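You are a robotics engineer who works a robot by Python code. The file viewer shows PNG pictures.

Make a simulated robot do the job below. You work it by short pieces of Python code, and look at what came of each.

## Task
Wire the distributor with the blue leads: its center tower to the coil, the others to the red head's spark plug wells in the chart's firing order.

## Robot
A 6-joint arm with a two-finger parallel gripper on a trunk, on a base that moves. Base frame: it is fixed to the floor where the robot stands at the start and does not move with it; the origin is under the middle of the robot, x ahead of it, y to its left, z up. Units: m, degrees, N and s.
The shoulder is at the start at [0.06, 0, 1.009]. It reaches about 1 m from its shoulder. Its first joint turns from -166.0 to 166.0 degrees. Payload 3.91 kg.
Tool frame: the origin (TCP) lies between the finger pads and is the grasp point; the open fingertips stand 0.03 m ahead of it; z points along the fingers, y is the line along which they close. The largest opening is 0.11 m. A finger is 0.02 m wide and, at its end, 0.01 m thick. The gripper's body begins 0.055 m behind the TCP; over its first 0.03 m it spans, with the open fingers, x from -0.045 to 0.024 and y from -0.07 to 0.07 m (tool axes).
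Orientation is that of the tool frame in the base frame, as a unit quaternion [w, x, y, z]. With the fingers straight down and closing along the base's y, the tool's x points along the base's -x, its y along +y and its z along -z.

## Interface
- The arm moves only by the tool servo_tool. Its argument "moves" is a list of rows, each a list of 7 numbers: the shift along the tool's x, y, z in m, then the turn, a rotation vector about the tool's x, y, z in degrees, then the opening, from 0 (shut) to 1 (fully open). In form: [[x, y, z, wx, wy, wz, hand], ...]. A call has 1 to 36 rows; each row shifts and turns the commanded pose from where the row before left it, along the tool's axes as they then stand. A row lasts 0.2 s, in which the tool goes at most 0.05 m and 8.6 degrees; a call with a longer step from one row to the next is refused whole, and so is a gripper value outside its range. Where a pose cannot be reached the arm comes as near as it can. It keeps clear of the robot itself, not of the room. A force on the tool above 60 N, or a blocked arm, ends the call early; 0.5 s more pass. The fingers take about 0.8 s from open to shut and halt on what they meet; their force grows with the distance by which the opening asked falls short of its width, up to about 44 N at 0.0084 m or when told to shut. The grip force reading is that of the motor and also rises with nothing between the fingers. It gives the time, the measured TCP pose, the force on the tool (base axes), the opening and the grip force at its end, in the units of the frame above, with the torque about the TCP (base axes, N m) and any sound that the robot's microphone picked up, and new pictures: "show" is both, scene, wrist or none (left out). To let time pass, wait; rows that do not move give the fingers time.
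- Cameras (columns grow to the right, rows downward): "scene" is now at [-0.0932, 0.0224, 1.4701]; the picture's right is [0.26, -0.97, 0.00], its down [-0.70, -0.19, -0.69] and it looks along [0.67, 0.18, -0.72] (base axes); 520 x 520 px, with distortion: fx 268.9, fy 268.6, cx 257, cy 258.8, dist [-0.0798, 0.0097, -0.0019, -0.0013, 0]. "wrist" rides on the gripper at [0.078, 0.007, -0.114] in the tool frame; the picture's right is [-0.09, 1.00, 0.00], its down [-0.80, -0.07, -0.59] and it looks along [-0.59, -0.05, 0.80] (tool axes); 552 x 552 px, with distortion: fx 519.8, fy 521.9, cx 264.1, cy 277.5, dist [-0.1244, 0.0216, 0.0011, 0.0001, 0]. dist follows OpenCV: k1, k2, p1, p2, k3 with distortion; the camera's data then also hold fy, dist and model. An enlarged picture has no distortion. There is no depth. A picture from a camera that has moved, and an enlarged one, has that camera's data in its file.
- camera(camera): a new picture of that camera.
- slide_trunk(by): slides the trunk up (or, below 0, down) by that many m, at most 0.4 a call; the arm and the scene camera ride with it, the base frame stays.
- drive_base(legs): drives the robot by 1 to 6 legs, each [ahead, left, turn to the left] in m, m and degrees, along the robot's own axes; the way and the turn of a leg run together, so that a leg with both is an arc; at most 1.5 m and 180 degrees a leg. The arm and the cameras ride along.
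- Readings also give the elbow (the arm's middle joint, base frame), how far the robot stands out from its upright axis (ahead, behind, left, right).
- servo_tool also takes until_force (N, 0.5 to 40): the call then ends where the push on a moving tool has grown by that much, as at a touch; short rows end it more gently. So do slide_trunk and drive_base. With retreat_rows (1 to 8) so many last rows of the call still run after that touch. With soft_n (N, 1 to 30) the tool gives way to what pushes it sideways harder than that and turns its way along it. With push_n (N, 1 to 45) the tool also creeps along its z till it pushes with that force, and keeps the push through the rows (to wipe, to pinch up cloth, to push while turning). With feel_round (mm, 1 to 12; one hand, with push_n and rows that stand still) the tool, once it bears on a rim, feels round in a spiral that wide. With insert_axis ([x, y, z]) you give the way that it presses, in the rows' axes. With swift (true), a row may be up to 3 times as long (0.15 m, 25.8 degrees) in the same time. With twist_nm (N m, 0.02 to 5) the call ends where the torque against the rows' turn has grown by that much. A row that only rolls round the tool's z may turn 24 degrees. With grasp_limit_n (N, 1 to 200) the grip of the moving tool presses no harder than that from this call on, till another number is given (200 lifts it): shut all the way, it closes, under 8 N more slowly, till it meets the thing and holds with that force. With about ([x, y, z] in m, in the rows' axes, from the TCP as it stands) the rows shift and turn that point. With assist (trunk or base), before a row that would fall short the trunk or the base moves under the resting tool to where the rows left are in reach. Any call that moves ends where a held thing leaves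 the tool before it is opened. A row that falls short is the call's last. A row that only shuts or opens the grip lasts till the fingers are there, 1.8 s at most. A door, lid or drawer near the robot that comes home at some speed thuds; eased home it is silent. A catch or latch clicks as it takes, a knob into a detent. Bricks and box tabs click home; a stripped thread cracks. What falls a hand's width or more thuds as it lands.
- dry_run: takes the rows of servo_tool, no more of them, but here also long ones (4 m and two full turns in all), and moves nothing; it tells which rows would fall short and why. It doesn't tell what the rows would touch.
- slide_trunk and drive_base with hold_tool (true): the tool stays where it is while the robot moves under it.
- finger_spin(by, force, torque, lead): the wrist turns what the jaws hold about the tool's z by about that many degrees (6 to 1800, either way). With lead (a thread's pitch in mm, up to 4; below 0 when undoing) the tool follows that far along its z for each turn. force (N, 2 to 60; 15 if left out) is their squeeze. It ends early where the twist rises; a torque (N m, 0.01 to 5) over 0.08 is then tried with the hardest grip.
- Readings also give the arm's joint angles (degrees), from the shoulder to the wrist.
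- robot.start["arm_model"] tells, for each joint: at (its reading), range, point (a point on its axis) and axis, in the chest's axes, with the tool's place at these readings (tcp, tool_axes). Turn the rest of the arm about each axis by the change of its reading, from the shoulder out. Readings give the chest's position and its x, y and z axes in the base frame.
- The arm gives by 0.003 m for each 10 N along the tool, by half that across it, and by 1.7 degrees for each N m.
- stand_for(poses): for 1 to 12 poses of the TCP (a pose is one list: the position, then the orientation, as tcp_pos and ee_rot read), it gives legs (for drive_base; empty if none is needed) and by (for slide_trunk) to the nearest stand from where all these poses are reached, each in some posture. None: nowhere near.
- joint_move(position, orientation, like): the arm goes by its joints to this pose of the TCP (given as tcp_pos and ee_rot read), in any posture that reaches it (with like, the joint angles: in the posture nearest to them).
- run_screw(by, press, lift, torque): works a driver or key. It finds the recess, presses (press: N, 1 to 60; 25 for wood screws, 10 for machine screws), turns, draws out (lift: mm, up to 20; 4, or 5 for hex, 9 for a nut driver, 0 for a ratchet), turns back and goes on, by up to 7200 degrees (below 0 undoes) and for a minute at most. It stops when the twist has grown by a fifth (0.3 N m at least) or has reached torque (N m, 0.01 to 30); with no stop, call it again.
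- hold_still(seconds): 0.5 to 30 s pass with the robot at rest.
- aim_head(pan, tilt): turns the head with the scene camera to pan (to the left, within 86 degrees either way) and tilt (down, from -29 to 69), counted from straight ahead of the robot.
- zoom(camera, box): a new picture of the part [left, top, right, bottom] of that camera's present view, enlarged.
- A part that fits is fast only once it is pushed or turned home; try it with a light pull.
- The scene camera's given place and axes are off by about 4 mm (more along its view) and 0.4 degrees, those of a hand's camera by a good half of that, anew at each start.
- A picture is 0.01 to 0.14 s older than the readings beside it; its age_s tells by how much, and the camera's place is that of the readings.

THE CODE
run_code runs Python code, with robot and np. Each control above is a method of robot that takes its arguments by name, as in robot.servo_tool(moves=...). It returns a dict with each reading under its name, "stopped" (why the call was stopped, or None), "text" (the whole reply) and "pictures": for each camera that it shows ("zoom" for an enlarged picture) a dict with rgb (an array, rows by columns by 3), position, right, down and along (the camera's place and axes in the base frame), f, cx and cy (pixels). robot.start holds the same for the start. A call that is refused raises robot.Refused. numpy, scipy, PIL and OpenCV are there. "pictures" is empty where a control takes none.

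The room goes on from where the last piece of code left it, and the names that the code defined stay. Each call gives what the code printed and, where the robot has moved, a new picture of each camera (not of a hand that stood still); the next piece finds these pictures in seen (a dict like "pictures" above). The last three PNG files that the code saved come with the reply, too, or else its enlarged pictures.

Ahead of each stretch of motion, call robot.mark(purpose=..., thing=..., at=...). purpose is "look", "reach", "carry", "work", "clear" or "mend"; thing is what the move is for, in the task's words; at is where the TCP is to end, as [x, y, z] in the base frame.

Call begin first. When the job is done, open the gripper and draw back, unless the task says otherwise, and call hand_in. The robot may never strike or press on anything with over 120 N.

Request:
begin()

```text
The code runs in /workdir/runs/start0.
clock: 0.0
tcp_pos: [-0.1073, 0.4176, 1.1516]
ee_rot: [0.001, 0.0, 1.0, -0.001]
wrist_force: [0.5, 0.0, -0.8]
moment: [-0.01, -0.01, 0.0]
gripper_width: 0.1101
grasp_force: 0.0
joint angles: [-120.0, 18.3, 0.0, 76.0, 0.0, 85.7, 120.0]
elbow: [0.0154, 0.0742, 1.4321]
trunk travel left (down, up): [-0.424, 0.116]
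robot x, y, heading: [0.0008, -0.0018, 0.1]
stands out: [0.28, 0.28, 0.488, 0.28]
chest position: [-0.0014, 0.0009, 1.0099]
chest axes: [[1.0, 0.0, 0.0011], [0.0, 1.0, -0.0011], [-0.0011, 0.0011, 1.0]]
head pan, tilt: [14.8, 46.3]
at 0 s; pictures: scene, wrist
```

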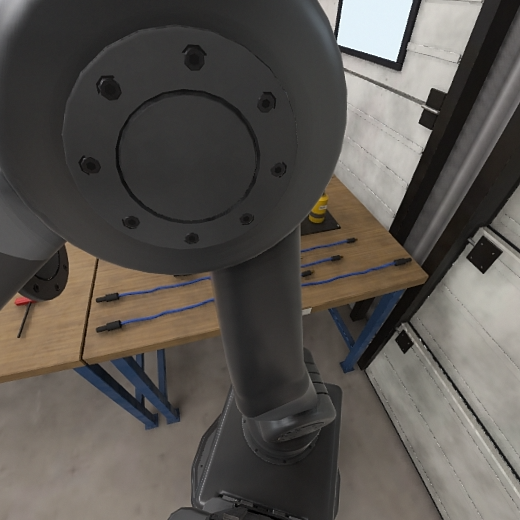

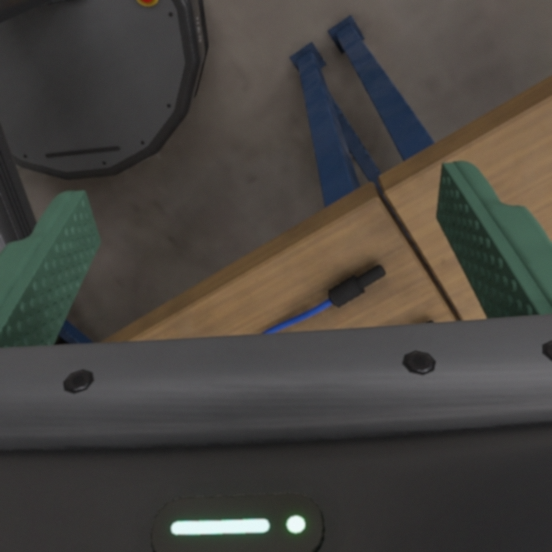

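```python
import pprint
s=robot.start
for k,v in s.items():
    if k!='pictures': print(k, v)
for k,v in s['pictures'].items():
    print(k,{a:(b if a!='rgb' else b.shape) for a,b in v.items()})
r=robot.zoom(camera='scene',box=[260,160,440,340])
r=robot.zoom(camera='scene',box=[0,220,240,400])
```

```text
stopped None
text clock: 0.0
tcp_pos: [-0.1073, 0.4176, 1.1516]
ee_rot: [0.001, 0.0, 1.0, -0.001]
wrist_force: [0.5, 0.0, -0.8]
moment: [-0.01, -0.01, 0.0]
gripper_width: 0.1101
grasp_force: 0.0
joint angles: [-120.0, 18.3, 0.0, 76.0, 0.0, 85.7, 120.0]
elbow: [0.0154, 0.0742, 1.4321]
trunk travel left (down, up): [-0.424, 0.116]
robot x, y, heading: [0.0008, -0.0018, 0.1]
stands out: [0.28, 0.28, 0.488, 0.28]
chest position: [-0.0014, 0.0009, 1.0099]
chest axes: [[1.0, 0.0, 0.0011], [0.0, 1.0, -0.0011], [-0.0011, 0.0011, 1.0]]
head pan, tilt: [14.8, 46.3]
clock 0.0
tcp_pos [-0.1073, 0.4176, 1.1516]
ee_rot [0.001, 0.0, 1.0, -0.001]
wrist_force [0.5, 0.0, -0.8]
moment [-0.01, -0.01, 0.0]
gripper_width 0.1101
grasp_force 0.0
joint angles [-120.0, 18.3, 0.0, 76.0, 0.0, 85.7, 120.0]
elbow [0.0154, 0.0742, 1.4321]
trunk travel left (down, up) [-0.424, 0.116]
robot x, y, heading [0.0008, -0.0018, 0.1]
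stands out [0.28, 0.28, 0.488, 0.28]
chest position [-0.0014, 0.0009, 1.0099]
chest axes [[1.0, 0.0, 0.0011], [0.0, 1.0, -0.0011], [-0.0011, 0.0011, 1.0]]
head pan, tilt [14.8, 46.3]
arm_model {'at': [-120.02, 18.34, 0.0, 75.99, 0.0, 85.68, 120.02], 'range': [[-164.0, 164.0], [-84.0, 118.0], [0.0, 0.0], [2.0, 152.0], [-164.0, 164.0], [-115.0, 115.0], [-172.0, 172.0]], 'point': [[0.0609, -0.0009, -0.1799], [0.0611, -0.0011, 0.0001], [0.0409, 0.0338, 0.1226], [0.0176, 0.0744, 0.4241], [-0.0381, 0.1707, 0.3657], [-0.1039, 0.4146, 0.3476], [-0.1039, 0.4147, 0.2776]], 'axis': [[-0.0011, 0.0011, -1.0], [-0.8658, -0.5004, 0.0004], [0.0, 0.0, 0.0], [-0.8658, -0.5004, 0.0004], [-0.499, 0.8634, -0.0738], [-0.8658, -0.5004, 0.0003], [-0.001, 0.0012, -1.0]], 'slides': [False, False, False, False, False, False, False], 'tcp': [-0.1041, 0.4149, 0.1426], 'tool_axes': [[-1.0, -0.0001, 0.001], [-0.0001, 1.0, 0.0012], [-0.001, 0.0012, -1.0]]}
scene {'position': array([-0.0932,  0.0224,  1.4701]), 'right': array([ 0.2553, -0.9669,  0.0014]), 'down': array([-0.6983, -0.1853, -0.6914]), 'along': array([ 0.6687,  0.1755, -0.7225]), 'f': 268.9, 'cx': 257.0, 'cy': 258.8, 'fy': 268.6, 'dist': array([-0.0798,  0.0097, -0.0019, -0.0013,  0.    ]), 'model': 'radial', 'age_s': 0.023, 'rgb': (520, 520, 3)}
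wrist {'position': array([-0.1833,  0.4248,  1.2643]), 'right': array([ 0.0861,  0.9963, -0.0012]), 'down': array([ 0.8007, -0.0684,  0.5951]), 'along': array([ 0.5928, -0.0522, -0.8037]), 'f': 519.8, 'cx': 264.1, 'cy': 277.5, 'fy': 521.9, 'dist': array([-1.244e-01,  2.160e-02,  1.100e-03,  1.000e-04,  0.000e+00]), 'model': 'radial', 'age_s': 0.044, 'rgb': (552, 552, 3)}
at 0 s; pictures: 002_zoom.png, 003_zoom.png
```

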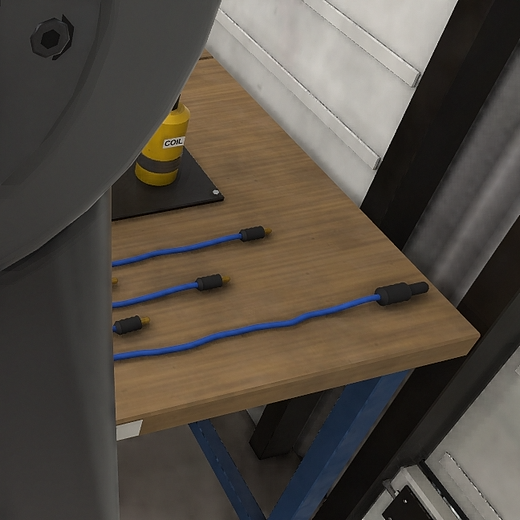

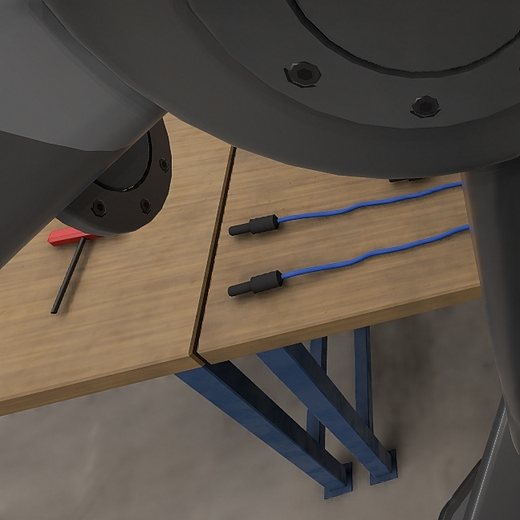

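```python
import cv2
from PIL import Image
from scipy.spatial.transform import Rotation as Rot
np.set_printoptions(precision=4,suppress=True,linewidth=160)
def K(p): return np.array([[p['f'],0,p['cx']],[0,p.get('fy',p['f']),p['cy']],[0,0,1.]])
def D(p):
    d=p.get('dist',None)
    return np.zeros(5) if d is None else np.array(d,float)
def CR(p): return np.array([p['right'],p['down'],p['along']],float).T
def ray(p,uv):
    n=cv2.undistortPointsIter(np.array([[uv]],float),K(p),D(p),None,None,(cv2.TERM_CRITERIA_COUNT|cv2.TERM_CRITERIA_EPS,100,1e-10))[0,0]
    d=CR(p)@np.array([n[0],n[1],1.]); return np.array(p['position'],float),d/np.linalg.norm(d)
def onz(p,uv,z):
    o,d=ray(p,uv); return o+d*(z-o[2])/d[2]
def proj(p,X):
    X=np.atleast_2d(np.array(X,float)); c=(X-np.array(p['position']))@CR(p)
    uv,_=cv2.projectPoints(c,np.zeros(3),np.zeros(3),K(p),D(p)); return uv[:,0,:].squeeze()
def tri(*obs):
    A=np.zeros((3,3));b=np.zeros(3);rs=[]
    for p,uv in obs:
        o,d=ray(p,uv);M=np.eye(3)-np.outer(d,d);A+=M;b+=M@o;rs.append((o,M))
    X=np.linalg.solve(A,b); return X,[round(float(np.linalg.norm(M@(X-o))),4) for o,M in rs]
S0=robot.start['pictures']['scene'];W0=robot.start['pictures']['wrist']
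print(tri((S0,(97,330)),(W0,(382,271))))
print(tri((S0,(83,362)),(W0,(378,182))))
z=0.75
for uv in [(83,360),(428,277),(0,376),(97,330),(408,261),(318,220),(340,228),(330,178)]:
    print(uv,[onz(S0,uv,z) for z in (0.75,0.8,0.85)])
```

```text
(array([0.1261, 0.5149, 0.8458]), [0.0011, 0.0011])
(array([0.0452, 0.5142, 0.8162]), [0.0012, 0.0012])
(83, 360) [array([0.0653, 0.5688, 0.75  ]), array([0.0543, 0.5309, 0.8   ]), array([0.0433, 0.4929, 0.85  ])]
(428, 277) [array([ 0.6425, -0.4219,  0.75  ]), array([ 0.5915, -0.3911,  0.8   ]), array([ 0.5404, -0.3602,  0.85  ])]
(0, 376) [array([-0.0484,  0.7705,  0.75  ]), array([-0.0515,  0.7185,  0.8   ]), array([-0.0546,  0.6666,  0.85  ])]
(97, 330) [array([0.1586, 0.5893, 0.75  ]), array([0.1411, 0.55  , 0.8   ]), array([0.1236, 0.5106, 0.85  ])]
(408, 261) [array([ 0.7079, -0.3581,  0.75  ]), array([ 0.6523, -0.3317,  0.8   ]), array([ 0.5966, -0.3053,  0.85  ])]
(318, 220) [array([0.8661, 0.0012, 0.75  ]), array([0.7995, 0.0027, 0.8   ]), array([0.7329, 0.0041, 0.85  ])]
(340, 228) [array([ 0.8363, -0.0947,  0.75  ]), array([ 0.7717, -0.0866,  0.8   ]), array([ 0.7072, -0.0784,  0.85  ])]
(330, 178) [array([ 1.2459, -0.0257,  0.75  ]), array([ 1.1529, -0.0224,  0.8   ]), array([ 1.0599, -0.019 ,  0.85  ])]
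at 0 s; pictures: none, as the robot has not moved
```

```python
AM=robot.start['arm_model']
AT=np.array(AM['at']);PT=np.array(AM['point']);AX=np.array(AM['axis']);RNG=np.array(AM['range'])
T0=np.eye(4);T0[:3,:3]=np.array(AM['tool_axes']).T;T0[:3,3]=AM['tcp']
def fk(q,chest=None,allp=False):
    T=np.eye(4);pts=[]
    for i in range(7):
        pts.append((T@np.r_[PT[i],1])[:3])
        if i==2: continue
        R=Rot.from_rotvec(AX[i]/np.linalg.norm(AX[i])*np.radians(q[i]-AT[i])).as_matrix()
        M=np.eye(4);M[:3,:3]=R;M[:3,3]=PT[i]-R@PT[i];T=T@M
    T=T@T0
    C=np.eye(4) if chest is None else chest
    if allp: return C@T,[(C@np.r_[p,1])[:3] for p in pts]
    return C@T
def chestT(r):
    C=np.eye(4);C[:3,:3]=np.array(r['chest axes']).T;C[:3,3]=r['chest position'];return C
from scipy.optimize import least_squares
IDX=[0,1,3,4,5,6]
def ik(p,R,q0,C):
    def f(x):
        q=np.zeros(7);q[IDX]=x;T=fk(q,C)
        return np.r_[(T[:3,3]-p)*5,Rot.from_matrix(T[:3,:3]@R.T).as_rotvec()]
    x0=np.clip(np.array(q0,float)[IDX],RNG[IDX,0]+.01,RNG[IDX,1]-.01)
    s=least_squares(f,x0,bounds=(RNG[IDX,0],RNG[IDX,1]),x_scale=50,xtol=1e-7,ftol=1e-9)
    q=np.zeros(7);q[IDX]=s.x;return q,np.linalg.norm(s.fun)
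def q2R(q): return Rot.from_quat([q[1],q[2],q[3],q[0]]).as_matrix()
def R2q(R):
    x=Rot.from_matrix(R).as_quat();return [x[3],x[0],x[1],x[2]]
last=robot.start
C0=chestT(last);R0=q2R(last['ee_rot'])
print(fk(last['joint angles'],C0))
for p in [(-0.1073,0.4176,1.15),(-0.25,0.58,1.15),(-0.2,0.65,1.12),(-0.1,0.7,1.12),(0.0,0.72,1.12)]:
    q,e=ik(np.array(p),R0,last['joint angles'],C0);T,pts=fk(q,C0,True)
    print(p,q.round(1),round(e,4),pts[3],proj(S0,[pts[1],(pts[1]+pts[3])/2,pts[3]]).round())
```

```text
[[-1.     -0.0001  0.     -0.1054]
 [-0.0001  1.      0.0003  0.4158]
 [-0.      0.0003 -1.      1.1522]
 [ 0.      0.      0.      1.    ]]
(-0.1073, 0.4176, 1.15) [-120.1   18.7    0.    75.8   -0.    85.6  120.1] 0.0 [0.0141 0.0783 1.4333] [[294. 390.]
 [274. 336.]
 [192. 114.]]
(-0.25, 0.58, 1.15) [-123.8   49.1    0.    28.9   -0.   102.1  123.8] 0.0 [-0.1029  0.2428  1.3292] [[ 294.  390.]
 [ 185.  388.]
 [-114.  366.]]
(-0.2, 0.65, 1.12) [-117.1   57.7    0.    17.6   -0.   104.8  117.1] 0.0 [-0.0938  0.2994  1.2821] [[294. 390.]
 [168. 384.]
 [-85. 358.]]
(-0.1, 0.7, 1.12) [-108.1   62.9    0.     7.4   -0.1  109.9  108. ] 0.0 [-0.052   0.342   1.2505] [[294. 390.]
 [164. 367.]
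 [-42. 322.]]
(0.0, 0.72, 1.12) [-99.9  64.6   0.    4.   -0.1 111.6  99.9] 0.0 [-0.0036  0.3611  1.2399] [[294. 390.]
 [167. 350.]
 [ -8. 288.]]
at 0 s; pictures: none, as the robot has not moved
```

```python
r=robot.zoom(camera='scene',box=[0,180,340,520])
r=robot.zoom(camera='scene',box=[280,0,520,240])
```

```text
at 0 s; pictures: 004_zoom.png, 005_zoom.png
```

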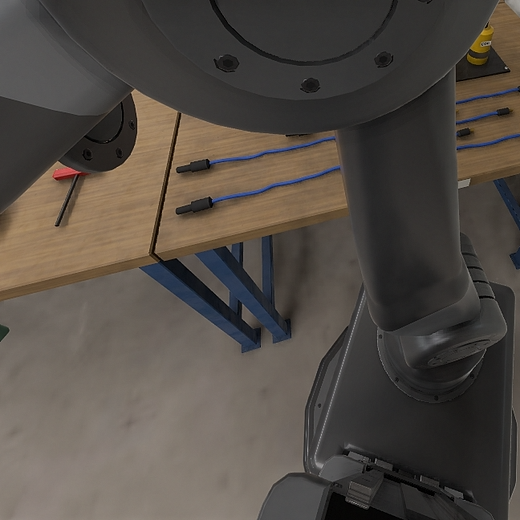

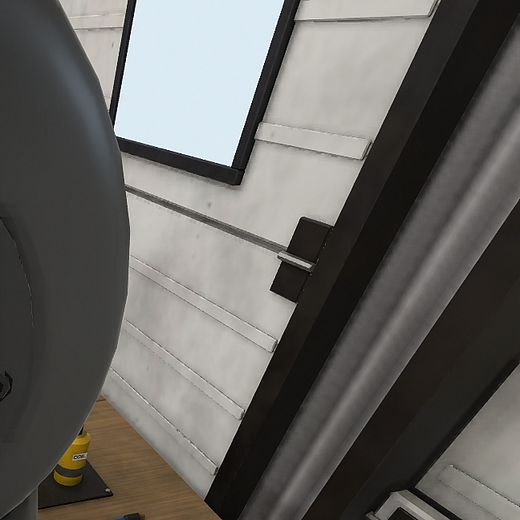

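```python
from scipy.spatial.transform import Slerp
from scipy.interpolate import PchipInterpolator
def pose(r=None):
    r=r or last; return np.array(r['tcp_pos'],float),q2R(r['ee_rot'])
def rows_from(ps,Rs,hs,p0,R0):
    rows=[]
    for p,R,h in zip(ps,Rs,hs):
        d=R0.T@(p-p0);w=Rot.from_matrix(R0.T@R).as_rotvec(degrees=True)
        rows.append([*map(float,d),*map(float,w),float(np.clip(h,0,1))]);p0,R0=p,R
    return rows
def path(way,h0,step=0.04,ang=7.0,start=None,minrows=1):
    """way: list of (p,R,h); a smooth curve through them, cut in rows"""
    p0,R0=start or pose()
    P=[p0]+[np.array(w[0],float) for w in way];RR=[R0]+[w[1] for w in way];H=[h0]+[w[2] for w in way]
    t=[0]
    for i in range(1,len(P)):
        a=np.degrees(Rot.from_matrix(RR[i-1].T@RR[i]).magnitude())
        t.append(t[-1]+max(np.linalg.norm(P[i]-P[i-1])/step,a/ang,0.3))
    t=np.array(t);sl=Slerp(t,Rot.from_matrix(np.array(RR)))
    f=PchipInterpolator(t,np.array(P)) if len(P)>2 else (lambda s:P[0]+np.outer(s/t[-1],P[1]-P[0]))
    n=max(minrows,int(np.ceil(t[-1])))
    while True:
        s=np.linspace(0,t[-1],n+1)[1:]; s[-1]=t[-1]
        rows=rows_from(f(s),sl(s).as_matrix(),np.interp(s,t,H),p0,R0)
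        a=np.array(rows)
        if np.linalg.norm(a[:,:3],axis=1).max()<0.049 and np.linalg.norm(a[:,3:6],axis=1).max()<8.5: return rows
        n+=1
def brief(r):
    print('t',r.get('clock'),'stopped:',r['stopped'],'| tcp',r['tcp_pos'],'q',r['ee_rot'],'F',r['wrist_force'],'M',r['moment'],'w',r['gripper_width'],'g',r['grasp_force'],'\n   J',r['joint angles'],'chest',r['chest position'])
    known=('clock','tcp_pos','ee_rot','wrist_force','moment','gripper_width','grasp_force','joint angles','elbow','trunk travel','robot x','stands out','chest ','head pan')
    for l in r['text'].split('\n'):
        if l.strip() and not l.startswith(known): print('   >>',l)
def servo(rows,**k):
    global last
    r=robot.servo_tool(moves=rows,**k);last=r;brief(r);return r
robot.mark(purpose='look',thing='distributor, head and chart (clear the head camera view)',at=[-0.15,0.60,1.14])
r=servo(path([((-0.15,0.60,1.14),R0,1)],1))
```

```text
t 2.2 stopped: None | tcp [-0.1484, 0.5974, 1.1391] q [0.001, 0.0, 1.0, -0.001] F [-0.9, -0.1, -0.4] M [0.0, -0.02, 0.03] w 0.1101 g 0.0 
   J [-115.2, 44.2, 0.0, 38.9, 0.0, 96.9, 115.2] chest [-0.0013, 0.0031, 1.0094]
   >> joints allow a turn about the tool's z of: [50.0, -280.0]
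at 2 s; pictures: scene, wrist
```

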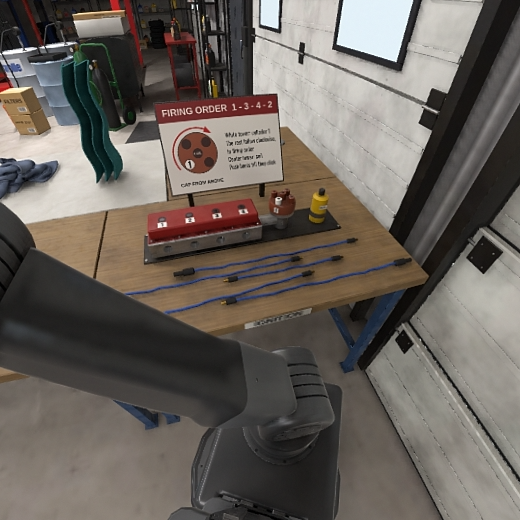

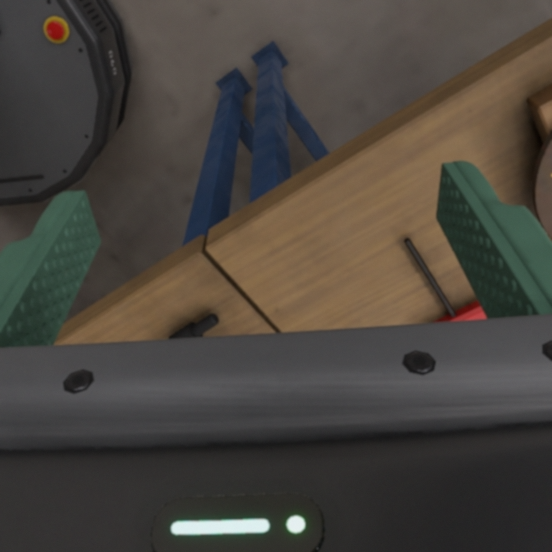

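```python
S1=seen['scene'];W1=seen['wrist']
Z={}
def zoom(name,cam,box):
    r=robot.zoom(camera=cam,box=box);Z[name]=r['pictures']['zoom'];return Z[name]
zoom('chart','scene',[150,80,295,225]);zoom('dist','scene',[255,160,345,250]);zoom('head','scene',[135,160,275,300])
print({k:v for k,v in Z['dist'].items() if k!='rgb'})
```

```text
{'position': array([-0.0936,  0.0237,  1.47  ]), 'right': array([ 0.2553, -0.9669,  0.0023]), 'down': array([-0.6981, -0.186 , -0.6914]), 'along': array([ 0.669 ,  0.1749, -0.7224]), 'f': 1522.1, 'cx': 11.5, 'cy': 569.9, 'age_s': 0.048}
at 2 s; pictures: 008_zoom.png, 009_zoom.png, 010_zoom.png
```

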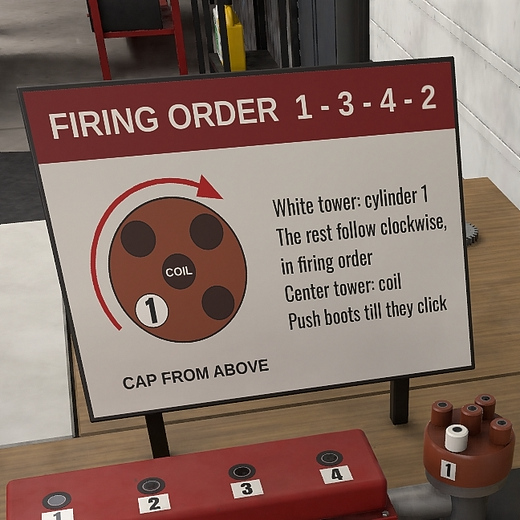

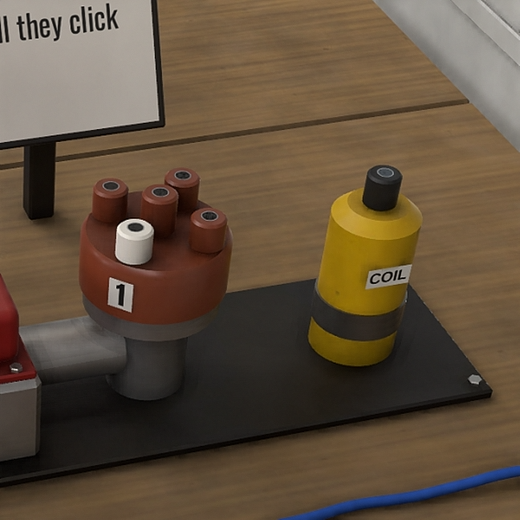

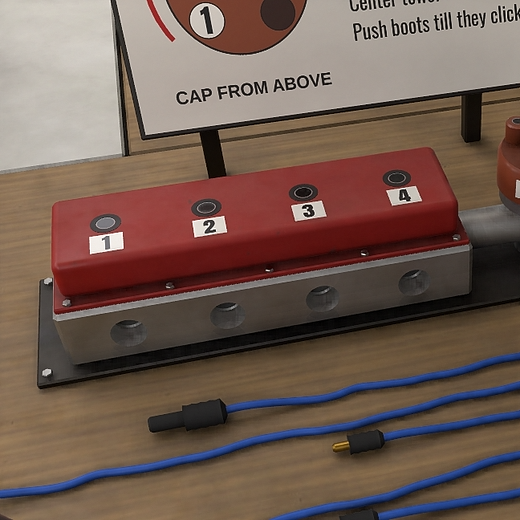

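```python
zoom('leads','scene',[115,120,425,430]);zoom('lm','scene',[165,240,255,330]);zoom('lr','scene',[280,210,370,300])
```

```text
at 2 s; pictures: 011_zoom.png, 012_zoom.png, 013_zoom.png
```

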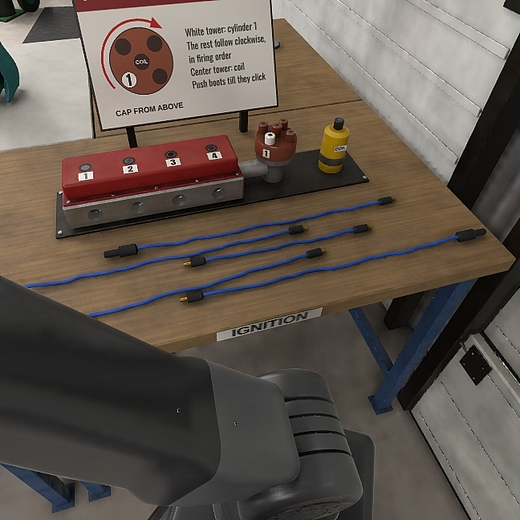

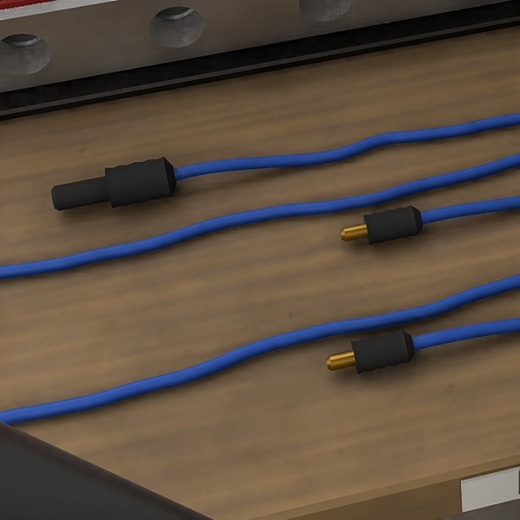

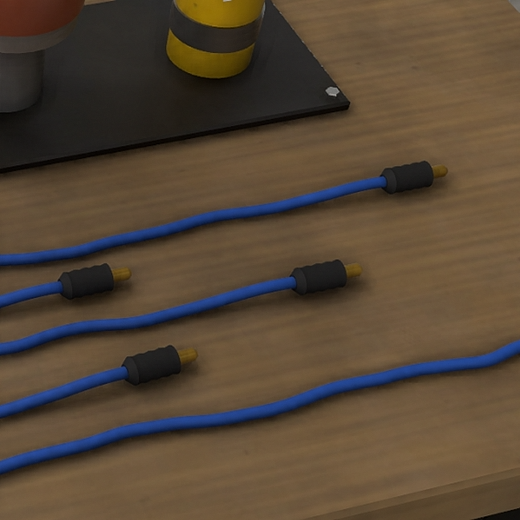

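```python
print(tri((S0,(83,362)),(W0,(378,182)),(W1,(205,246))))
print(tri((S0,(97,330)),(W0,(383,271)),(W1,(216,319))))
ZT=0.835
def rectify(p,origin,U,V,urange,vrange,z,res=0.001):
    us=np.arange(urange[0],urange[1],res);vs=np.arange(vrange[1],vrange[0],-res)
    uu,vv=np.meshgrid(us,vs);X=origin[None]+uu.reshape(-1,1)*U+vv.reshape(-1,1)*V;X[:,2]=z
    uv=proj(p,X).reshape(len(vs),len(us),2).astype(np.float32)
    return cv2.remap(p['rgb'],uv[...,0],uv[...,1],cv2.INTER_CUBIC)
a=onz(Z['head'],(38,387),ZT+.004);b=onz(Z['dist'],(491,396),ZT+.004);print(a,b,np.degrees(np.arctan2(*(b-a)[[1,0]])),np.linalg.norm(b-a))
e1=onz(S0,(83,359),ZT);e2=onz(Z['leads'],(518,258),ZT);print(e1,e2,np.degrees(np.arctan2(*(e2-e1)[[1,0]])))
TH=np.radians(30.0)
V=np.array([np.cos(TH),np.sin(TH),0]);U=np.array([np.sin(TH),-np.cos(TH),0]);EZ=np.array([0,0,1.])
B=np.array([U,V,EZ]).T
def tb(X): return np.array(X)@B
def fb(x): return B@np.array(x,float)
print(tb(a),tb(b),tb(e1),tb(e2))
im=rectify(Z['leads'],np.zeros(3),U,V,(-0.45,0.65),(0.25,0.85),ZT+.008)
Image.fromarray(im).save('top.png')
zb=ZT+0.01
for n,p,uv in [('A plug tip',Z['lm'],(53,199)),('A plug shoulder',Z['lm'],(108,189)),('A plug back',Z['lm'],(176,174)),('C l tip',Z['lm'],(341,234)),('C l sh',Z['lm'],(367,230)),('C l back',Z['lm'],(422,218)),('E tip',Z['lm'],(327,362)),('E sh',Z['lm'],(356,358)),('E back',Z['lm'],(414,343)),
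 ('A tip',Z['lr'],(447,171)),('A sh',Z['lr'],(431,173)),('A back',Z['lr'],(383,182)),('B tip',Z['lr'],(131,274)),('B sh',Z['lr'],(111,277)),('B back',Z['lr'],(60,287)),('C tip',Z['lr'],(361,269)),('C sh',Z['lr'],(343,272)),('C back',Z['lr'],(293,283)),('D tip',Z['lr'],(198,354)),('D sh',Z['lr'],(178,358)),('D back',Z['lr'],(125,372)),
 ('E plug back',Z['leads'],(456,238)),('E plug tip',Z['leads'],(486,231)),('B plug tip',S0,(96,300)),('B plug back',S0,(120,295)),('D plug tip',S0,(96,330)),('D plug back',S0,(121,323))]:
    print(n,tb(onz(p,uv,zb)))
```

```text
(array([0.0492, 0.5183, 0.8117]), [0.002, 0.0044, 0.0054])
(array([0.1307, 0.521 , 0.8371]), [0.0024, 0.0038, 0.0025])
[0.3735 0.5224 0.839 ] [ 0.7205 -0.0828  0.839 ] -60.16767482872143 0.6975908788468517
[0.0488 0.506  0.835 ] [ 0.5627 -0.377   0.835 ] -59.80515295054146
[-0.2656  0.5846  0.839 ] [0.4319 0.5826 0.839 ] [-0.4138  0.2953  0.835 ] [0.6078 0.2988 0.835 ]
A plug tip [-0.1733  0.509   0.845 ]
A plug shoulder [-0.1444  0.5085  0.845 ]
A plug back [-0.108   0.5098  0.845 ]
C l tip [-0.0291  0.4452  0.845 ]
C l sh [-0.0154  0.4443  0.845 ]
C l back [0.0142 0.4448 0.845 ]
E tip [-0.0501  0.3679  0.845 ]
E sh [-0.036   0.3666  0.845 ]
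E back [-0.0067  0.3678  0.845 ]
A tip [0.4573 0.5057 0.845 ]
A sh [0.4469 0.5067 0.845 ]
A back [0.4145 0.507  0.845 ]
B tip [0.2369 0.4742 0.845 ]
B sh [0.2249 0.4749 0.845 ]
B back [0.194  0.4751 0.845 ]
C tip [0.3662 0.4435 0.845 ]
C sh [0.355 0.444 0.845]
C back [0.3234 0.4435 0.845 ]
D tip [0.2493 0.408  0.845 ]
D sh [0.2376 0.4081 0.845 ]
D back [0.206  0.4063 0.845 ]
E plug back [0.5135 0.3699 0.845 ]
E plug tip [0.5848 0.3708 0.845 ]
B plug tip [-0.398  0.469  0.845]
B plug back [-0.33    0.4701  0.845 ]
D plug tip [-0.3856  0.3665  0.845 ]
D plug back [-0.3208  0.3724  0.845 ]
at 2 s; pictures: top.png
```

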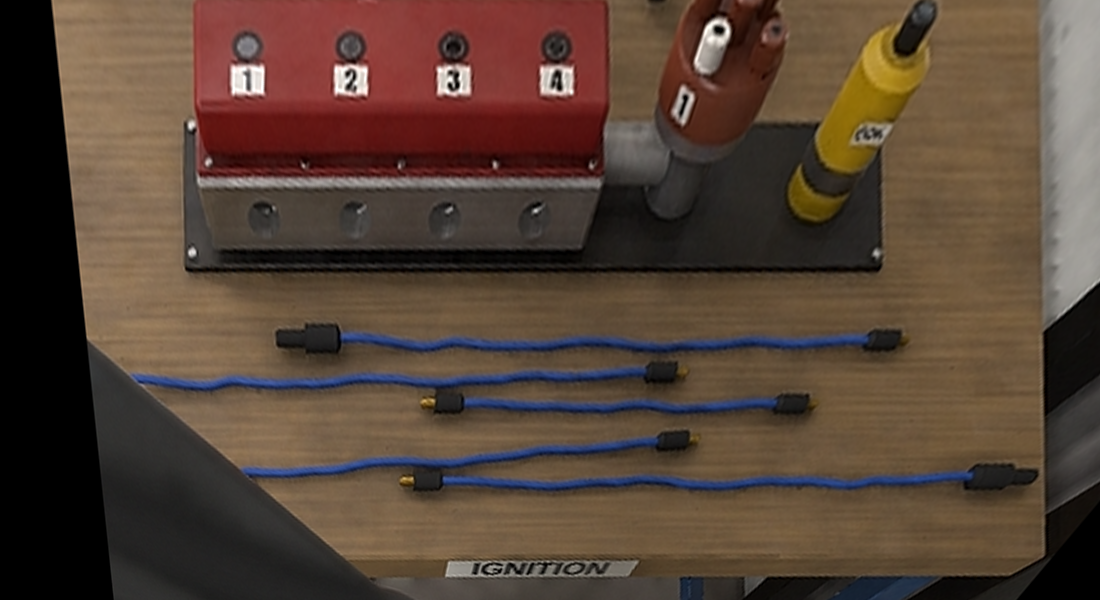

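```python
zoom('cap','scene',[262,183,302,223]);zoom('wells','scene',[150,170,250,270]);zoom('fing','wrist',[380,130,552,330])
def onv(p,uv,v):
    o,d=ray(p,uv);o=tb(o);d=tb(d);return o+d*(v-o[1])/d[1]
print('plate far right',tb(onz(Z['dist'],(408,283),ZT+.005)))
print('coil base front',tb(onz(Z['dist'],(352,364),ZT+.005)),'dist base front',tb(onz(Z['dist'],(146,398),ZT+.005)))
print('head front bottom',tb(onz(Z['head'],(72,365),ZT+.005)),tb(onz(Z['head'],(470,294),ZT+.005)))
for v in (0.65,0.655,0.66):
    print(v,'centre',onv(Z['dist'],(160,192),v),'coil',onv(Z['dist'],(385,173),v),[onv(Z['head'],uv,v) for uv in [(105,223),(206,207),(303,192),(397,177)]])
print('chart legs',tb(onz(Z['dist'],(40,217),ZT)),tb(onz(Z['head'],(218,178),ZT)))
for uv in [(20,87),(453,57),(474,368),(91,422)]: print(onv(Z['chart'],uv,0.85))
```

```text
plate far right [0.4331 0.7083 0.84  ]
coil base front [0.3581 0.6351 0.84  ] dist base front [0.2159 0.6374 0.84  ]
head front bottom [-0.2366  0.6035  0.84  ] [0.1332 0.6021 0.84  ]
0.65 centre [0.2187 0.65   0.9838] coil [0.3626 0.65   0.9734] [array([-0.1789,  0.65  ,  0.9526]), array([-0.0936,  0.65  ,  0.9529]), array([-0.0087,  0.65  ,  0.9527]), array([0.0767, 0.65  , 0.953 ])]
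0.655 centre [0.2207 0.655  0.9805] coil [0.3656 0.655  0.97  ] [array([-0.1797,  0.655 ,  0.949 ]), array([-0.0938,  0.655 ,  0.9493]), array([-0.0083,  0.655 ,  0.9491]), array([0.0777, 0.655 , 0.9494])]
0.66 centre [0.2226 0.66   0.9771] coil [0.3686 0.66   0.9665] [array([-0.1804,  0.66  ,  0.9454]), array([-0.0939,  0.66  ,  0.9457]), array([-0.0079,  0.66  ,  0.9455]), array([0.0787, 0.66  , 0.9458])]
chart legs [0.2091 0.8613 0.835 ] [-0.0819  0.8636  0.835 ]
[-0.1348  0.85    1.2315]
[0.2505 0.85   1.2294]
[0.2967 0.85   0.904 ]
[-0.1491  0.85    0.9045]
at 2 s; pictures: 014_zoom.png, 015_zoom.png, 016_zoom.png
```

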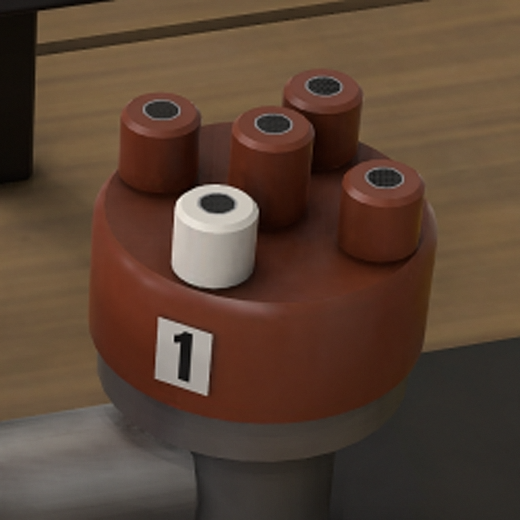

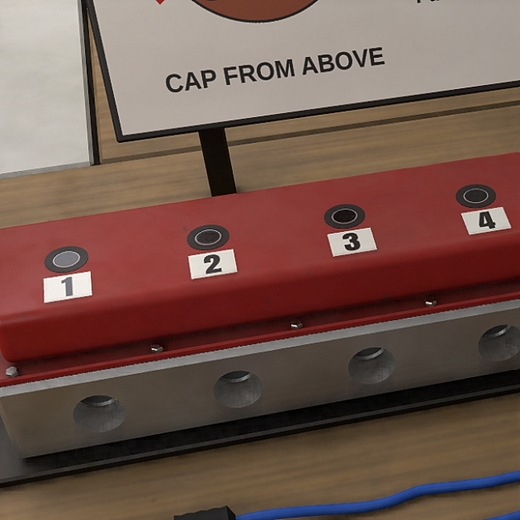

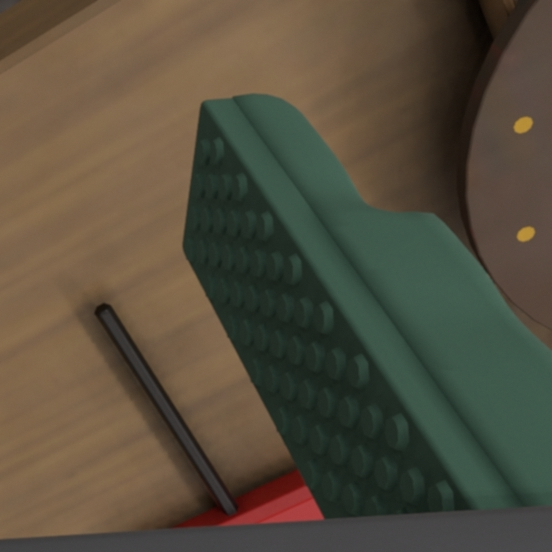

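```python
def toolcam(p,r):
    P,R=pose(r);q=dict(p);q['position']=R.T@(np.array(p['position'])-P)
    for k in('right','down','along'):q[k]=R.T@np.array(p[k])
    return q
fc=toolcam(Z['fing'],last);print(fc['position'],fc['along'])
def onplane(p,uv,n,c):
    o,d=ray(p,uv);n=np.array(n,float);return o+d*(c-o@n)/(d@n)
for uv in [(203,101),(184,246)]: print('pad corner',onplane(fc,uv,(0,1,0),0.055))
for uv in [(203,101),(236,96),(275,96),(300,112),(370,207),(436,214),(550,350)]: print(uv,onplane(fc,uv,(1,0,0),0.01))
for z in (0.972,0.975,0.978):
    P=np.array([tb(onz(Z['cap'],uv,z)) for uv in [(216,203),(161,109),(323,86),(384,177)]]);c=P.mean(0)
    print(z,c,np.linalg.norm(P-c,axis=1),np.degrees(np.arctan2(*(P-c)[:,[1,0]].T)),onv(Z['cap'],(273,123),c[1]))
def Rins(az,al):
    """hand on the side az (bench azimuth, deg) of an upright boot, fingers al below level, camera under"""
    h=np.cos(np.radians(az))*U+np.sin(np.radians(az))*V;a=np.radians(al)
    z=-h*np.cos(a)-EZ*np.sin(a);x=h*np.sin(a)-EZ*np.cos(a);return np.array([x,np.cross(z,x),z]).T
def Rgr(az,al):
    """boot lying with its tip toward az"""
    d=np.cos(np.radians(az))*U+np.sin(np.radians(az))*V;a=np.radians(al)
    z=d*np.sin(a)-EZ*np.cos(a);x=d*np.cos(a)+EZ*np.sin(a);return np.array([x,np.cross(z,x),z]).T
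def segd(a,b,c,d):
    s=np.linspace(0,1,60)[:,None];A=a+(b-a)*s;Bq=c+(d-c)*s
    return np.linalg.norm(A[:,None]-Bq[None],axis=2).min()
al=48
plan=[('A pin',(0.43,0.507,0.845),Rgr(0,al)),('t4',(0.235,0.685,0.99),Rins(-60,al)),('A plug',(-0.125,0.51,0.845),Rgr(180,al)),('w4',(0.078,0.655,0.97),Rins(-110,al)),('B pin',(0.21,0.475,0.845),Rgr(0,al)),('t3',(0.19,0.67,0.99),Rins(-90,al)),('w1',(-0.18,0.655,0.97),Rins(-120,al)),('E pin',(-0.02,0.368,0.845),Rgr(180,al)),('E plug',(0.53,0.37,0.845),Rgr(0,al)),('coil',(0.365,0.655,0.99),Rins(-70,al))]
for hd in (0,-30,-45):
  for dz in (0,-0.1):
    C=np.eye(4);C[:3,:3]=Rot.from_euler('z',hd,degrees=True).as_matrix();C[:3,3]=(0,0,1.01+dz)
    pan=np.radians(30-hd);cam=(C@np.array([-0.178+0.088*np.cos(pan),0.088*np.sin(pan),0.46,1]))[:3]
    print('heading',hd,'dz',dz)
    for n,p,R in plan:
        g=fb(p);P=g-R[:,2]*0.02;best=None
        az=np.degrees(np.arctan2(P[1],P[0]-.06))-hd
        for j4 in(-70,0,70):
            q,e=ik(P,R,[-az,30,0,80,j4,40,0],C)
            if best is None or e<best[1]-1e-4: best=(q,e)
        q,e=best;T,pts=fk(q,C,True)
        print('  ',n,q.round(),round(e,3),'clear upper %.3f fore %.3f'%(segd(cam,g,pts[1],pts[3]),segd(cam,g,pts[3],pts[5])))
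```

```text
[ 0.0781  0.0093 -0.1138] [-0.5915 -0.0522  0.8046]
pad corner [0.0134 0.055  0.0235]
pad corner [-0.0044  0.055   0.0236]
(203, 101) [0.01   0.0574 0.0307]
(236, 96) [0.01   0.0612 0.0313]
(275, 96) [0.01   0.0653 0.0305]
(300, 112) [0.01   0.0666 0.026 ]
(370, 207) [0.01   0.066  0.0043]
(436, 214) [0.01   0.0713 0.0021]
(550, 350) [ 0.01    0.0709 -0.021 ]
0.972 [0.2222 0.659  0.972 ] [0.0319 0.0322 0.0316 0.0322] [-135.0185  134.9204   44.9376  -44.4552] [0.2224 0.659  0.9779]
0.975 [0.2205 0.6546 0.975 ] [0.0317 0.032  0.0314 0.032 ] [-135.0185  134.9204   44.9376  -44.4552] [0.2206 0.6546 0.9809]
0.978 [0.2187 0.6502 0.978 ] [0.0315 0.0318 0.0312 0.0318] [-135.0185  134.9204   44.9376  -44.4552] [0.2189 0.6502 0.9839]
heading 0 dz 0
   A pin [ -3.  54.   0.  96. -87.  42. -41.] 0.0 clear upper 0.041 fore 0.132
   t4 [ -6.  43.   0.  65.  43.  53. -75.] 0.0 clear upper 0.067 fore 0.132
   A plug [ -25.   51.    0.  105. -114.  -54. -150.] 0.0 clear upper 0.150 fore 0.192
   w4 [-32.  35.   0. 102. -78.  15.  94.] 0.0 clear upper 0.053 fore 0.058
   B pin [-31.  49.   0. 112. -72.  51. -25.] 0.0 clear upper 0.025 fore 0.154
   t3 [-18.  35.   0.  83.  21.  22. -28.] 0.0 clear upper 0.048 fore 0.088
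   w1 [-65.  44.   0.  83. -56.  48. 103.] 0.0 clear upper 0.038 fore 0.089
   E pin [-16.  42.   0. 109.  56.  60.  33.] 0.0 clear upper 0.109 fore 0.197
   E plug [  20.   51.    0.  105. -117.   32.  -30.] 0.0 clear upper 0.043 fore 0.101
   coil [  5.  46.   0.  59.  42.  56. -74.] 0.0 clear upper 0.050 fore 0.119
heading 0 dz -0.1
   A pin [ -5.  44.   0.  95. -72.  45. -59.] 0.0 clear upper 0.042 fore 0.137
   t4 [ -6.  38.   0.  58.  38.  62. -65.] 0.0 clear upper 0.066 fore 0.103
   A plug [ -24.   39.    0.  103. -123.  -61. -136.] 0.0 clear upper 0.151 fore 0.197
   w4 [-37.  26.   0.  92. -40.  28.  57.] 0.0 clear upper 0.051 fore 0.078
   B pin [-33.  36.   0. 110. -61.  58. -42.] 0.0 clear upper 0.018 fore 0.151
   t3 [-19.  28.   0.  77.  13.  34. -20.] 0.0 clear upper 0.050 fore 0.095
   w1 [-66.  37.   0.  76. -47.  57.  89.] 0.0 clear upper 0.044 fore 0.070
   E pin [-17.  26.   0. 108.  50.  70.  48.] 0.0 clear upper 0.106 fore 0.202
   E plug [ 17.  39.   0. 104. -94.  31. -53.] 0.0 clear upper 0.049 fore 0.107
   coil [  5.  41.   0.  52.  37.  65. -65.] 0.0 clear upper 0.049 fore 0.089
heading -30 dz 0
   A pin [-37.  55.   0.  94. -82.  44. -43.] 0.0 clear upper 0.025 fore 0.113
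   t4 [-39.  44.   0.  63.  42.  52. -72.] 0.0 clear upper 0.136 fore 0.164
   A plug [ -58.   52.    0.  101. -113.  -54. -146.] 0.0 clear upper 0.201 fore 0.196
   w4 [-66.  37.   0.  97. -70.  18.  89.] 0.0 clear upper 0.112 fore 0.048
   B pin [-65.  50.   0. 107. -67.  54. -28.] 0.0 clear upper 0.032 fore 0.130
   t3 [-52.  37.   0.  81.  16.  21. -21.] 0.0 clear upper 0.117 fore 0.098
   w1 [-96.  48.   0.  77. -53.  50.  99.] 0.0 clear upper 0.068 fore 0.053
   E pin [-50.  43.   0. 106.  58.  59.  36.] 0.0 clear upper 0.166 fore 0.203
   E plug [ -15.   51.    0.  105. -112.   34.  -31.] 0.0 clear upper 0.025 fore 0.083
   coil [-28.  47.   0.  58.  41.  54. -71.] 0.0 clear upper 0.121 fore 0.153
heading -30 dz -0.1
   A pin [-39.  45.   0.  92. -69.  48. -59.] 0.0 clear upper 0.028 fore 0.111
   t4 [-39.  39.   0.  56.  36.  61. -62.] 0.0 clear upper 0.136 fore 0.149
   A plug [ -57.   41.    0.   99. -122.  -61. -133.] 0.0 clear upper 0.204 fore 0.201
   w4 [-69.  29.   0.  88. -40.  31.  58.] 0.0 clear upper 0.118 fore 0.070
   B pin [-66.  38.   0. 105. -58.  61. -43.] 0.0 clear upper 0.045 fore 0.116
   t3 [-52.  30.   0.  75.  10.  34. -14.] 0.0 clear upper 0.124 fore 0.113
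   w1 [-96.  41.   0.  69. -46.  59.  87.] 0.0 clear upper 0.077 fore 0.049
   E pin [-51.  27.   0. 105.  52.  68.  51.] 0.0 clear upper 0.169 fore 0.208
   E plug [-18.  39.   0. 104. -90.  33. -54.] 0.0 clear upper 0.024 fore 0.090
   coil [-28.  42.   0.  51.  36.  63. -62.] 0.0 clear upper 0.121 fore 0.135
heading -45 dz 0
   A pin [-54.  56.   0.  92. -79.  45. -45.] 0.0 clear upper 0.052 fore 0.099
   t4 [-55.  46.   0.  60.  41.  52. -70.] 0.0 clear upper 0.164 fore 0.169
   A plug [ -74.   53.    0.   98. -114.  -54. -144.] 0.0 clear upper 0.216 fore 0.196
   w4 [-82.  39.   0.  94. -66.  19.  86.] 0.0 clear upper 0.132 fore 0.043
   B pin [-80.  51.   0. 105. -65.  55. -30.] 0.0 clear upper 0.052 fore 0.113
   t3 [-67.  38.   0.  79.  14.  22. -18.] 0.0 clear upper 0.144 fore 0.101
   w1 [-111.   49.    0.   73.  -52.   51.   97.] 0.0 clear upper 0.068 fore 0.034
   E pin [-66.  44.   0. 104.  58.  59.  38.] 0.0 clear upper 0.187 fore 0.204
   E plug [ -32.   51.    0.  104. -108.   35.  -32.] 0.0 clear upper 0.057 fore 0.073
   coil [-44.  48.   0.  56.  40.  54. -69.] 0.0 clear upper 0.152 fore 0.170
heading -45 dz -0.1
   A pin [-55.  46.   0.  90. -68.  49. -60.] 0.0 clear upper 0.057 fore 0.096
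   t4 [-55.  40.   0.  54.  36.  61. -60.] 0.0 clear upper 0.165 fore 0.169
   A plug [ -73.   42.    0.   96. -122.  -61. -131.] 0.0 clear upper 0.221 fore 0.201
   w4 [-85.  31.   0.  85. -39.  32.  57.] 0.0 clear upper 0.140 fore 0.066
   B pin [-81.  39.   0. 103. -57.  62. -44.] 0.0 clear upper 0.069 fore 0.096
   t3 [-68.  32.   0.  72.   9.  35. -13.] 0.0 clear upper 0.152 fore 0.115
   w1 [-111.   43.    0.   66.  -45.   60.   85.] 0.0 clear upper 0.082 fore 0.035
   E pin [-67.  29.   0. 103.  52.  68.  53.] 0.0 clear upper 0.193 fore 0.209
   E plug [-35.  40.   0. 103. -87.  35. -55.] 0.0 clear upper 0.058 fore 0.080
   coil [-44.  43.   0.  50.  35.  63. -60.] 0.0 clear upper 0.151 fore 0.158
at 2 s; pictures: none, as the robot has not moved
```

```python
p,_=pose();pe=Rot.from_euler('z',-40,degrees=True).apply(p)
robot.mark(purpose='reach',thing='first blue lead (swing the arm over the bench)',at=[float(x) for x in pe])
r=robot.drive_base(legs=[[0,0,-40]]);last=r;brief(r);print(r['robot x, y, heading'])
r=robot.aim_head(pan=52,tilt=46);last=r;brief(r)
```

```text
t 4.6 stopped: None | tcp [0.274, 0.5507, 1.1385] q [0.0, 0.345, 0.938, -0.001] F [-0.1, -0.1, 1.3] M [0.0, 0.0, 0.01] w 0.1101 g 0.1 
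   J [-115.2, 44.1, 0.0, 39.1, 0.0, 96.8, 115.2] chest [0.0001, 0.0029, 1.0085]
[0.0012, -0.0005, -40.4]
t 6.0 stopped: None | tcp [0.2741, 0.5508, 1.1384] q [0.0, 0.345, 0.938, -0.001] F [0.2, -0.3, -0.6] M [-0.01, 0.01, -0.01] w 0.1101 g 0.0 
   J [-115.2, 44.1, 0.0, 39.1, 0.0, 96.8, 115.1] chest [0.0002, 0.0029, 1.0085]
at 6 s; pictures: scene, wrist
```

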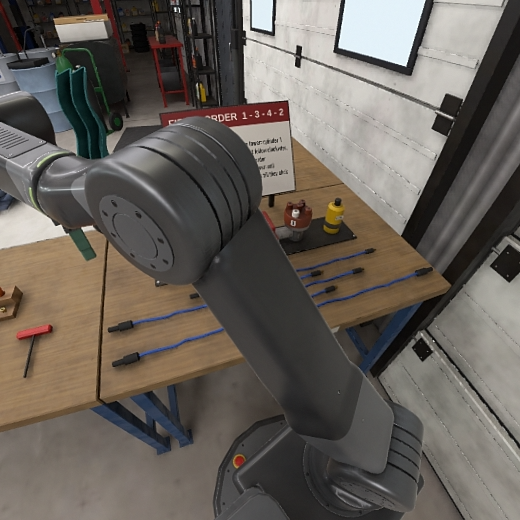

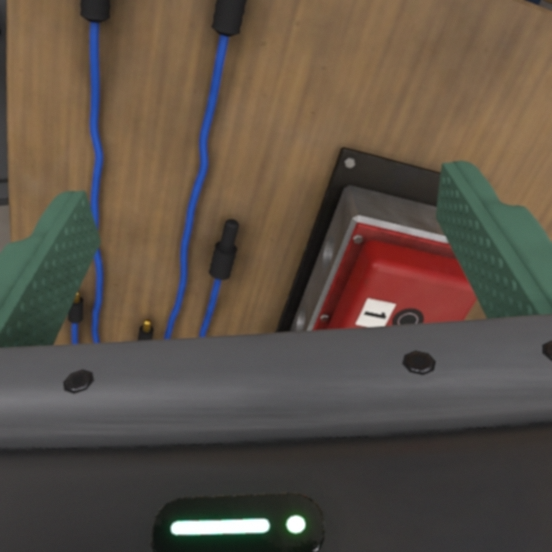

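```python
S2=seen['scene'];W2=seen['wrist']
zoom('w2a','wrist',[310,130,450,340]);zoom('w2b','wrist',[170,190,290,310]);zoom('s2d','scene',[270,180,360,270])
print(toolcam(W2,last)['position'])
for n,o in [('well1',[(Z['head'],(105,223)),(W2,(408,318))]),('bolt',[(Z['head'],(47,372)),(W2,(350,162))]),('corner',[(Z['head'],(38,386)),(W2,(343,148))]),('A plug tip',[(Z['lm'],(53,199)),(W2,(231,222))]),('C tip',[(Z['lm'],(341,234)),(W2,(147,321))]),('E tip',[(Z['lm'],(327,362)),(W2,(79,295))])]:
    X,e=tri(*o);print(n,tb(X),e)
```

```text
[ 0.079   0.0083 -0.1145]
well1 [-0.1817  0.6751  0.9367] [0.0019, 0.0019]
bolt [-0.2581  0.611   0.8334] [0.0035, 0.0035]
corner [-0.267   0.602   0.8274] [0.0041, 0.0041]
A plug tip [-0.1731  0.5242  0.8328] [0.0039, 0.0039]
C tip [-0.0258  0.4628  0.828 ] [0.0035, 0.0035]
E tip [-0.0454  0.386   0.8272] [0.0062, 0.0062]
at 6 s; pictures: 020_zoom.png, 021_zoom.png, 022_zoom.png
```

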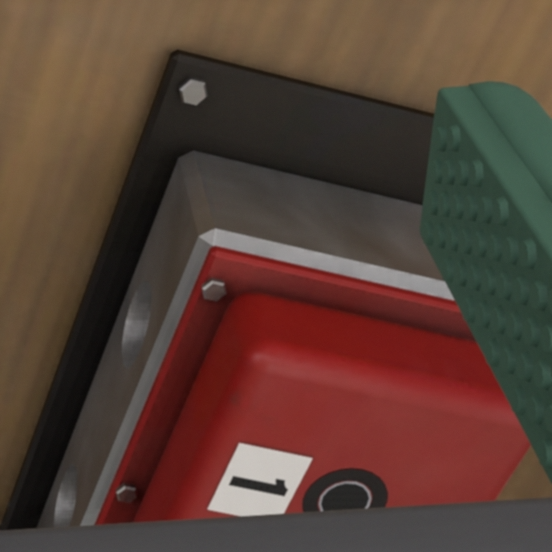

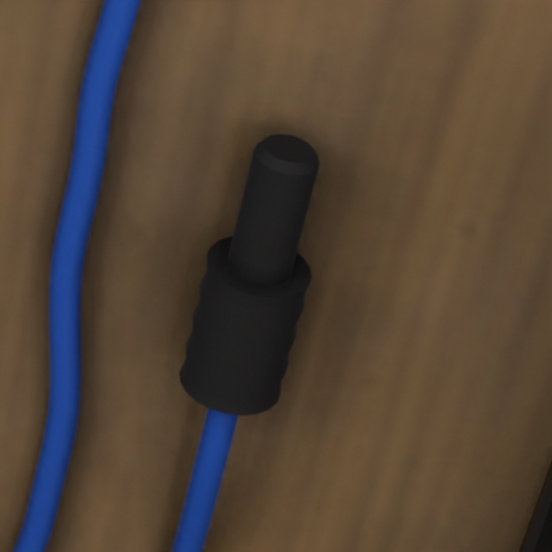

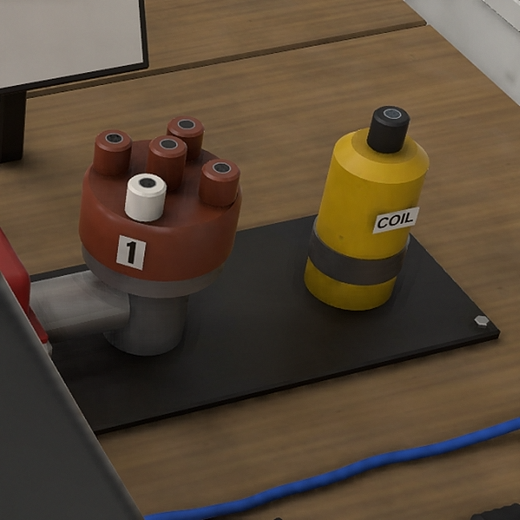

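```python
def jpath(rows,r=None,show=True):
    r=r or last;p,R=pose(r);q=np.array(r['joint angles'],float);C=chestT(r)
    hd=np.radians(r['robot x, y, heading'][2]) if 'robot x, y, heading' in r else 0
    T=fk(q,C);off=p-T[:3,3];Q=[]
    for w in rows:
        p=p+R@np.array(w[:3]);R=R@Rot.from_rotvec(w[3:6],degrees=True).as_matrix()
        q,e=ik(p-off,R,q,C);Q.append(np.r_[q[IDX],e])
    Q=np.array(Q)
    if show: print('rows',len(rows),'Jmin',Q.min(0).round(),'Jmax',Q.max(0).round(2),'end',Q[-1].round(),'max step',np.abs(np.diff(Q,axis=0)).max(0).round() if len(Q)>1 else '')
    return Q
print(last['chest axes'],fk(last['joint angles'],chestT(last))[:3,3],last['tcp_pos'])
VIEWS={'W2':(W2,last)}
rows=path([(fb((0.04,0.55,1.14)),Rgr(262,0),1)],1,step=0.045);jpath(rows)
robot.mark(purpose='reach',thing='pin boot of the first blue lead',at=[float(x) for x in fb((0.42,0.52,0.85))])
r=servo(rows)
```

```text
[[0.7613, -0.6484, 0.0014], [0.6484, 0.7613, -0.002], [0.0003, 0.0024, 1.0]] [0.2733 0.5503 1.1397] [0.2741, 0.5508, 1.1384]
rows 9 Jmin [-112.   29.   45.   -0.   88.   17.    0.] Jmax [-79.15  40.59  62.97   0.03  94.45 105.11   0.  ] end [-79.  29.  63.   0.  88.  17.   0.] max step [ 5.  3.  5.  0.  2. 12.  0.]
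t 8.4 stopped: None | tcp [0.497, 0.2405, 1.1416] q [0.001, -0.191, 0.982, -0.001] F [-0.5, 0.5, 0.6] M [-0.03, 0.03, 0.0] w 0.1101 g 0.1 
   J [-79.2, 29.3, 0.0, 62.7, -0.2, 87.9, 16.7] chest [0.0006, 0.0015, 1.0087]
   >> joints allow a turn about the tool's z of: [150.0, -180.0]
at 8 s; pictures: scene, wrist
```

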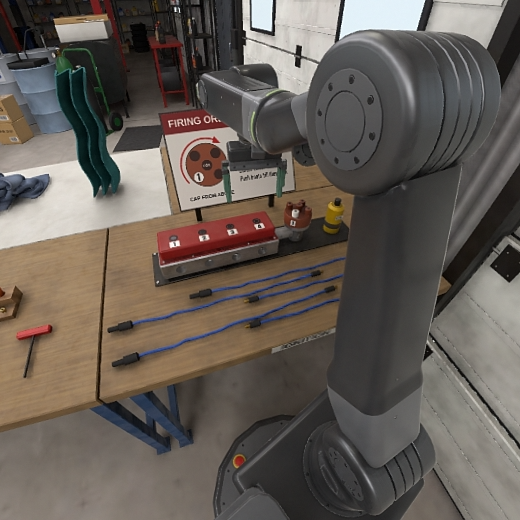

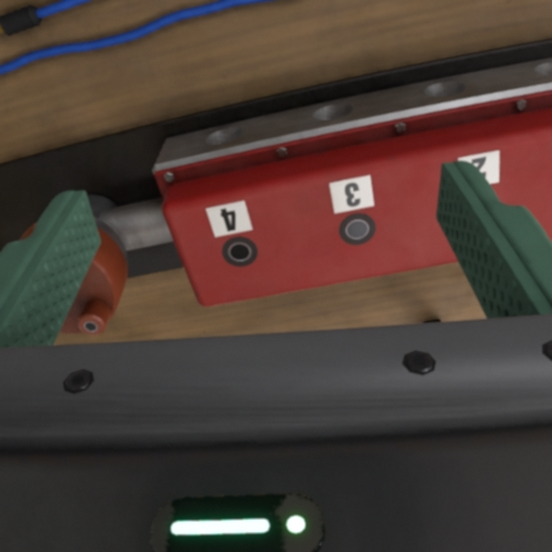

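```python
S3=seen['scene'];W3=seen['wrist'];VIEWS['W3']=(W3,last);print(toolcam(W3,last)['position'])
zoom('w3a','wrist',[190,130,410,350]);zoom('w3b','wrist',[50,160,250,360]);zoom('s3hand','scene',[200,110,320,230])
zoom('s3head','scene',[145,180,295,330])
rows=path([(fb((0.275,0.555,1.12)),Rgr(285,0),1)],1,step=0.045);jpath(rows)
r=servo(rows)
```

```text
[ 0.0755  0.0071 -0.1131]
rows 6 Jmin [-75.  30.  55.  -0.  87. -31.   0.] Jmax [-54.52  36.35  62.92  -0.01  88.32   8.69   0.  ] end [-55.  36.  55.  -0.  88. -31.   0.] max step [4. 2. 3. 0. 1. 8. 0.]
t 10.7 stopped: None | tcp [0.6176, 0.0395, 1.1196] q [-0.002, -0.382, 0.924, 0.001] F [0.3, -0.4, 0.6] M [-0.01, 0.05, -0.01] w 0.1101 g 0.1 
   J [-54.6, 36.3, 0.0, 55.3, 0.1, 88.7, -30.7] chest [0.0015, 0.0006, 1.0087]
   >> joints allow a turn about the tool's z of: [200.0, -140.0]
at 11 s; pictures: scene, wrist, 026_zoom.png, 027_zoom.png, 028_zoom.png
```

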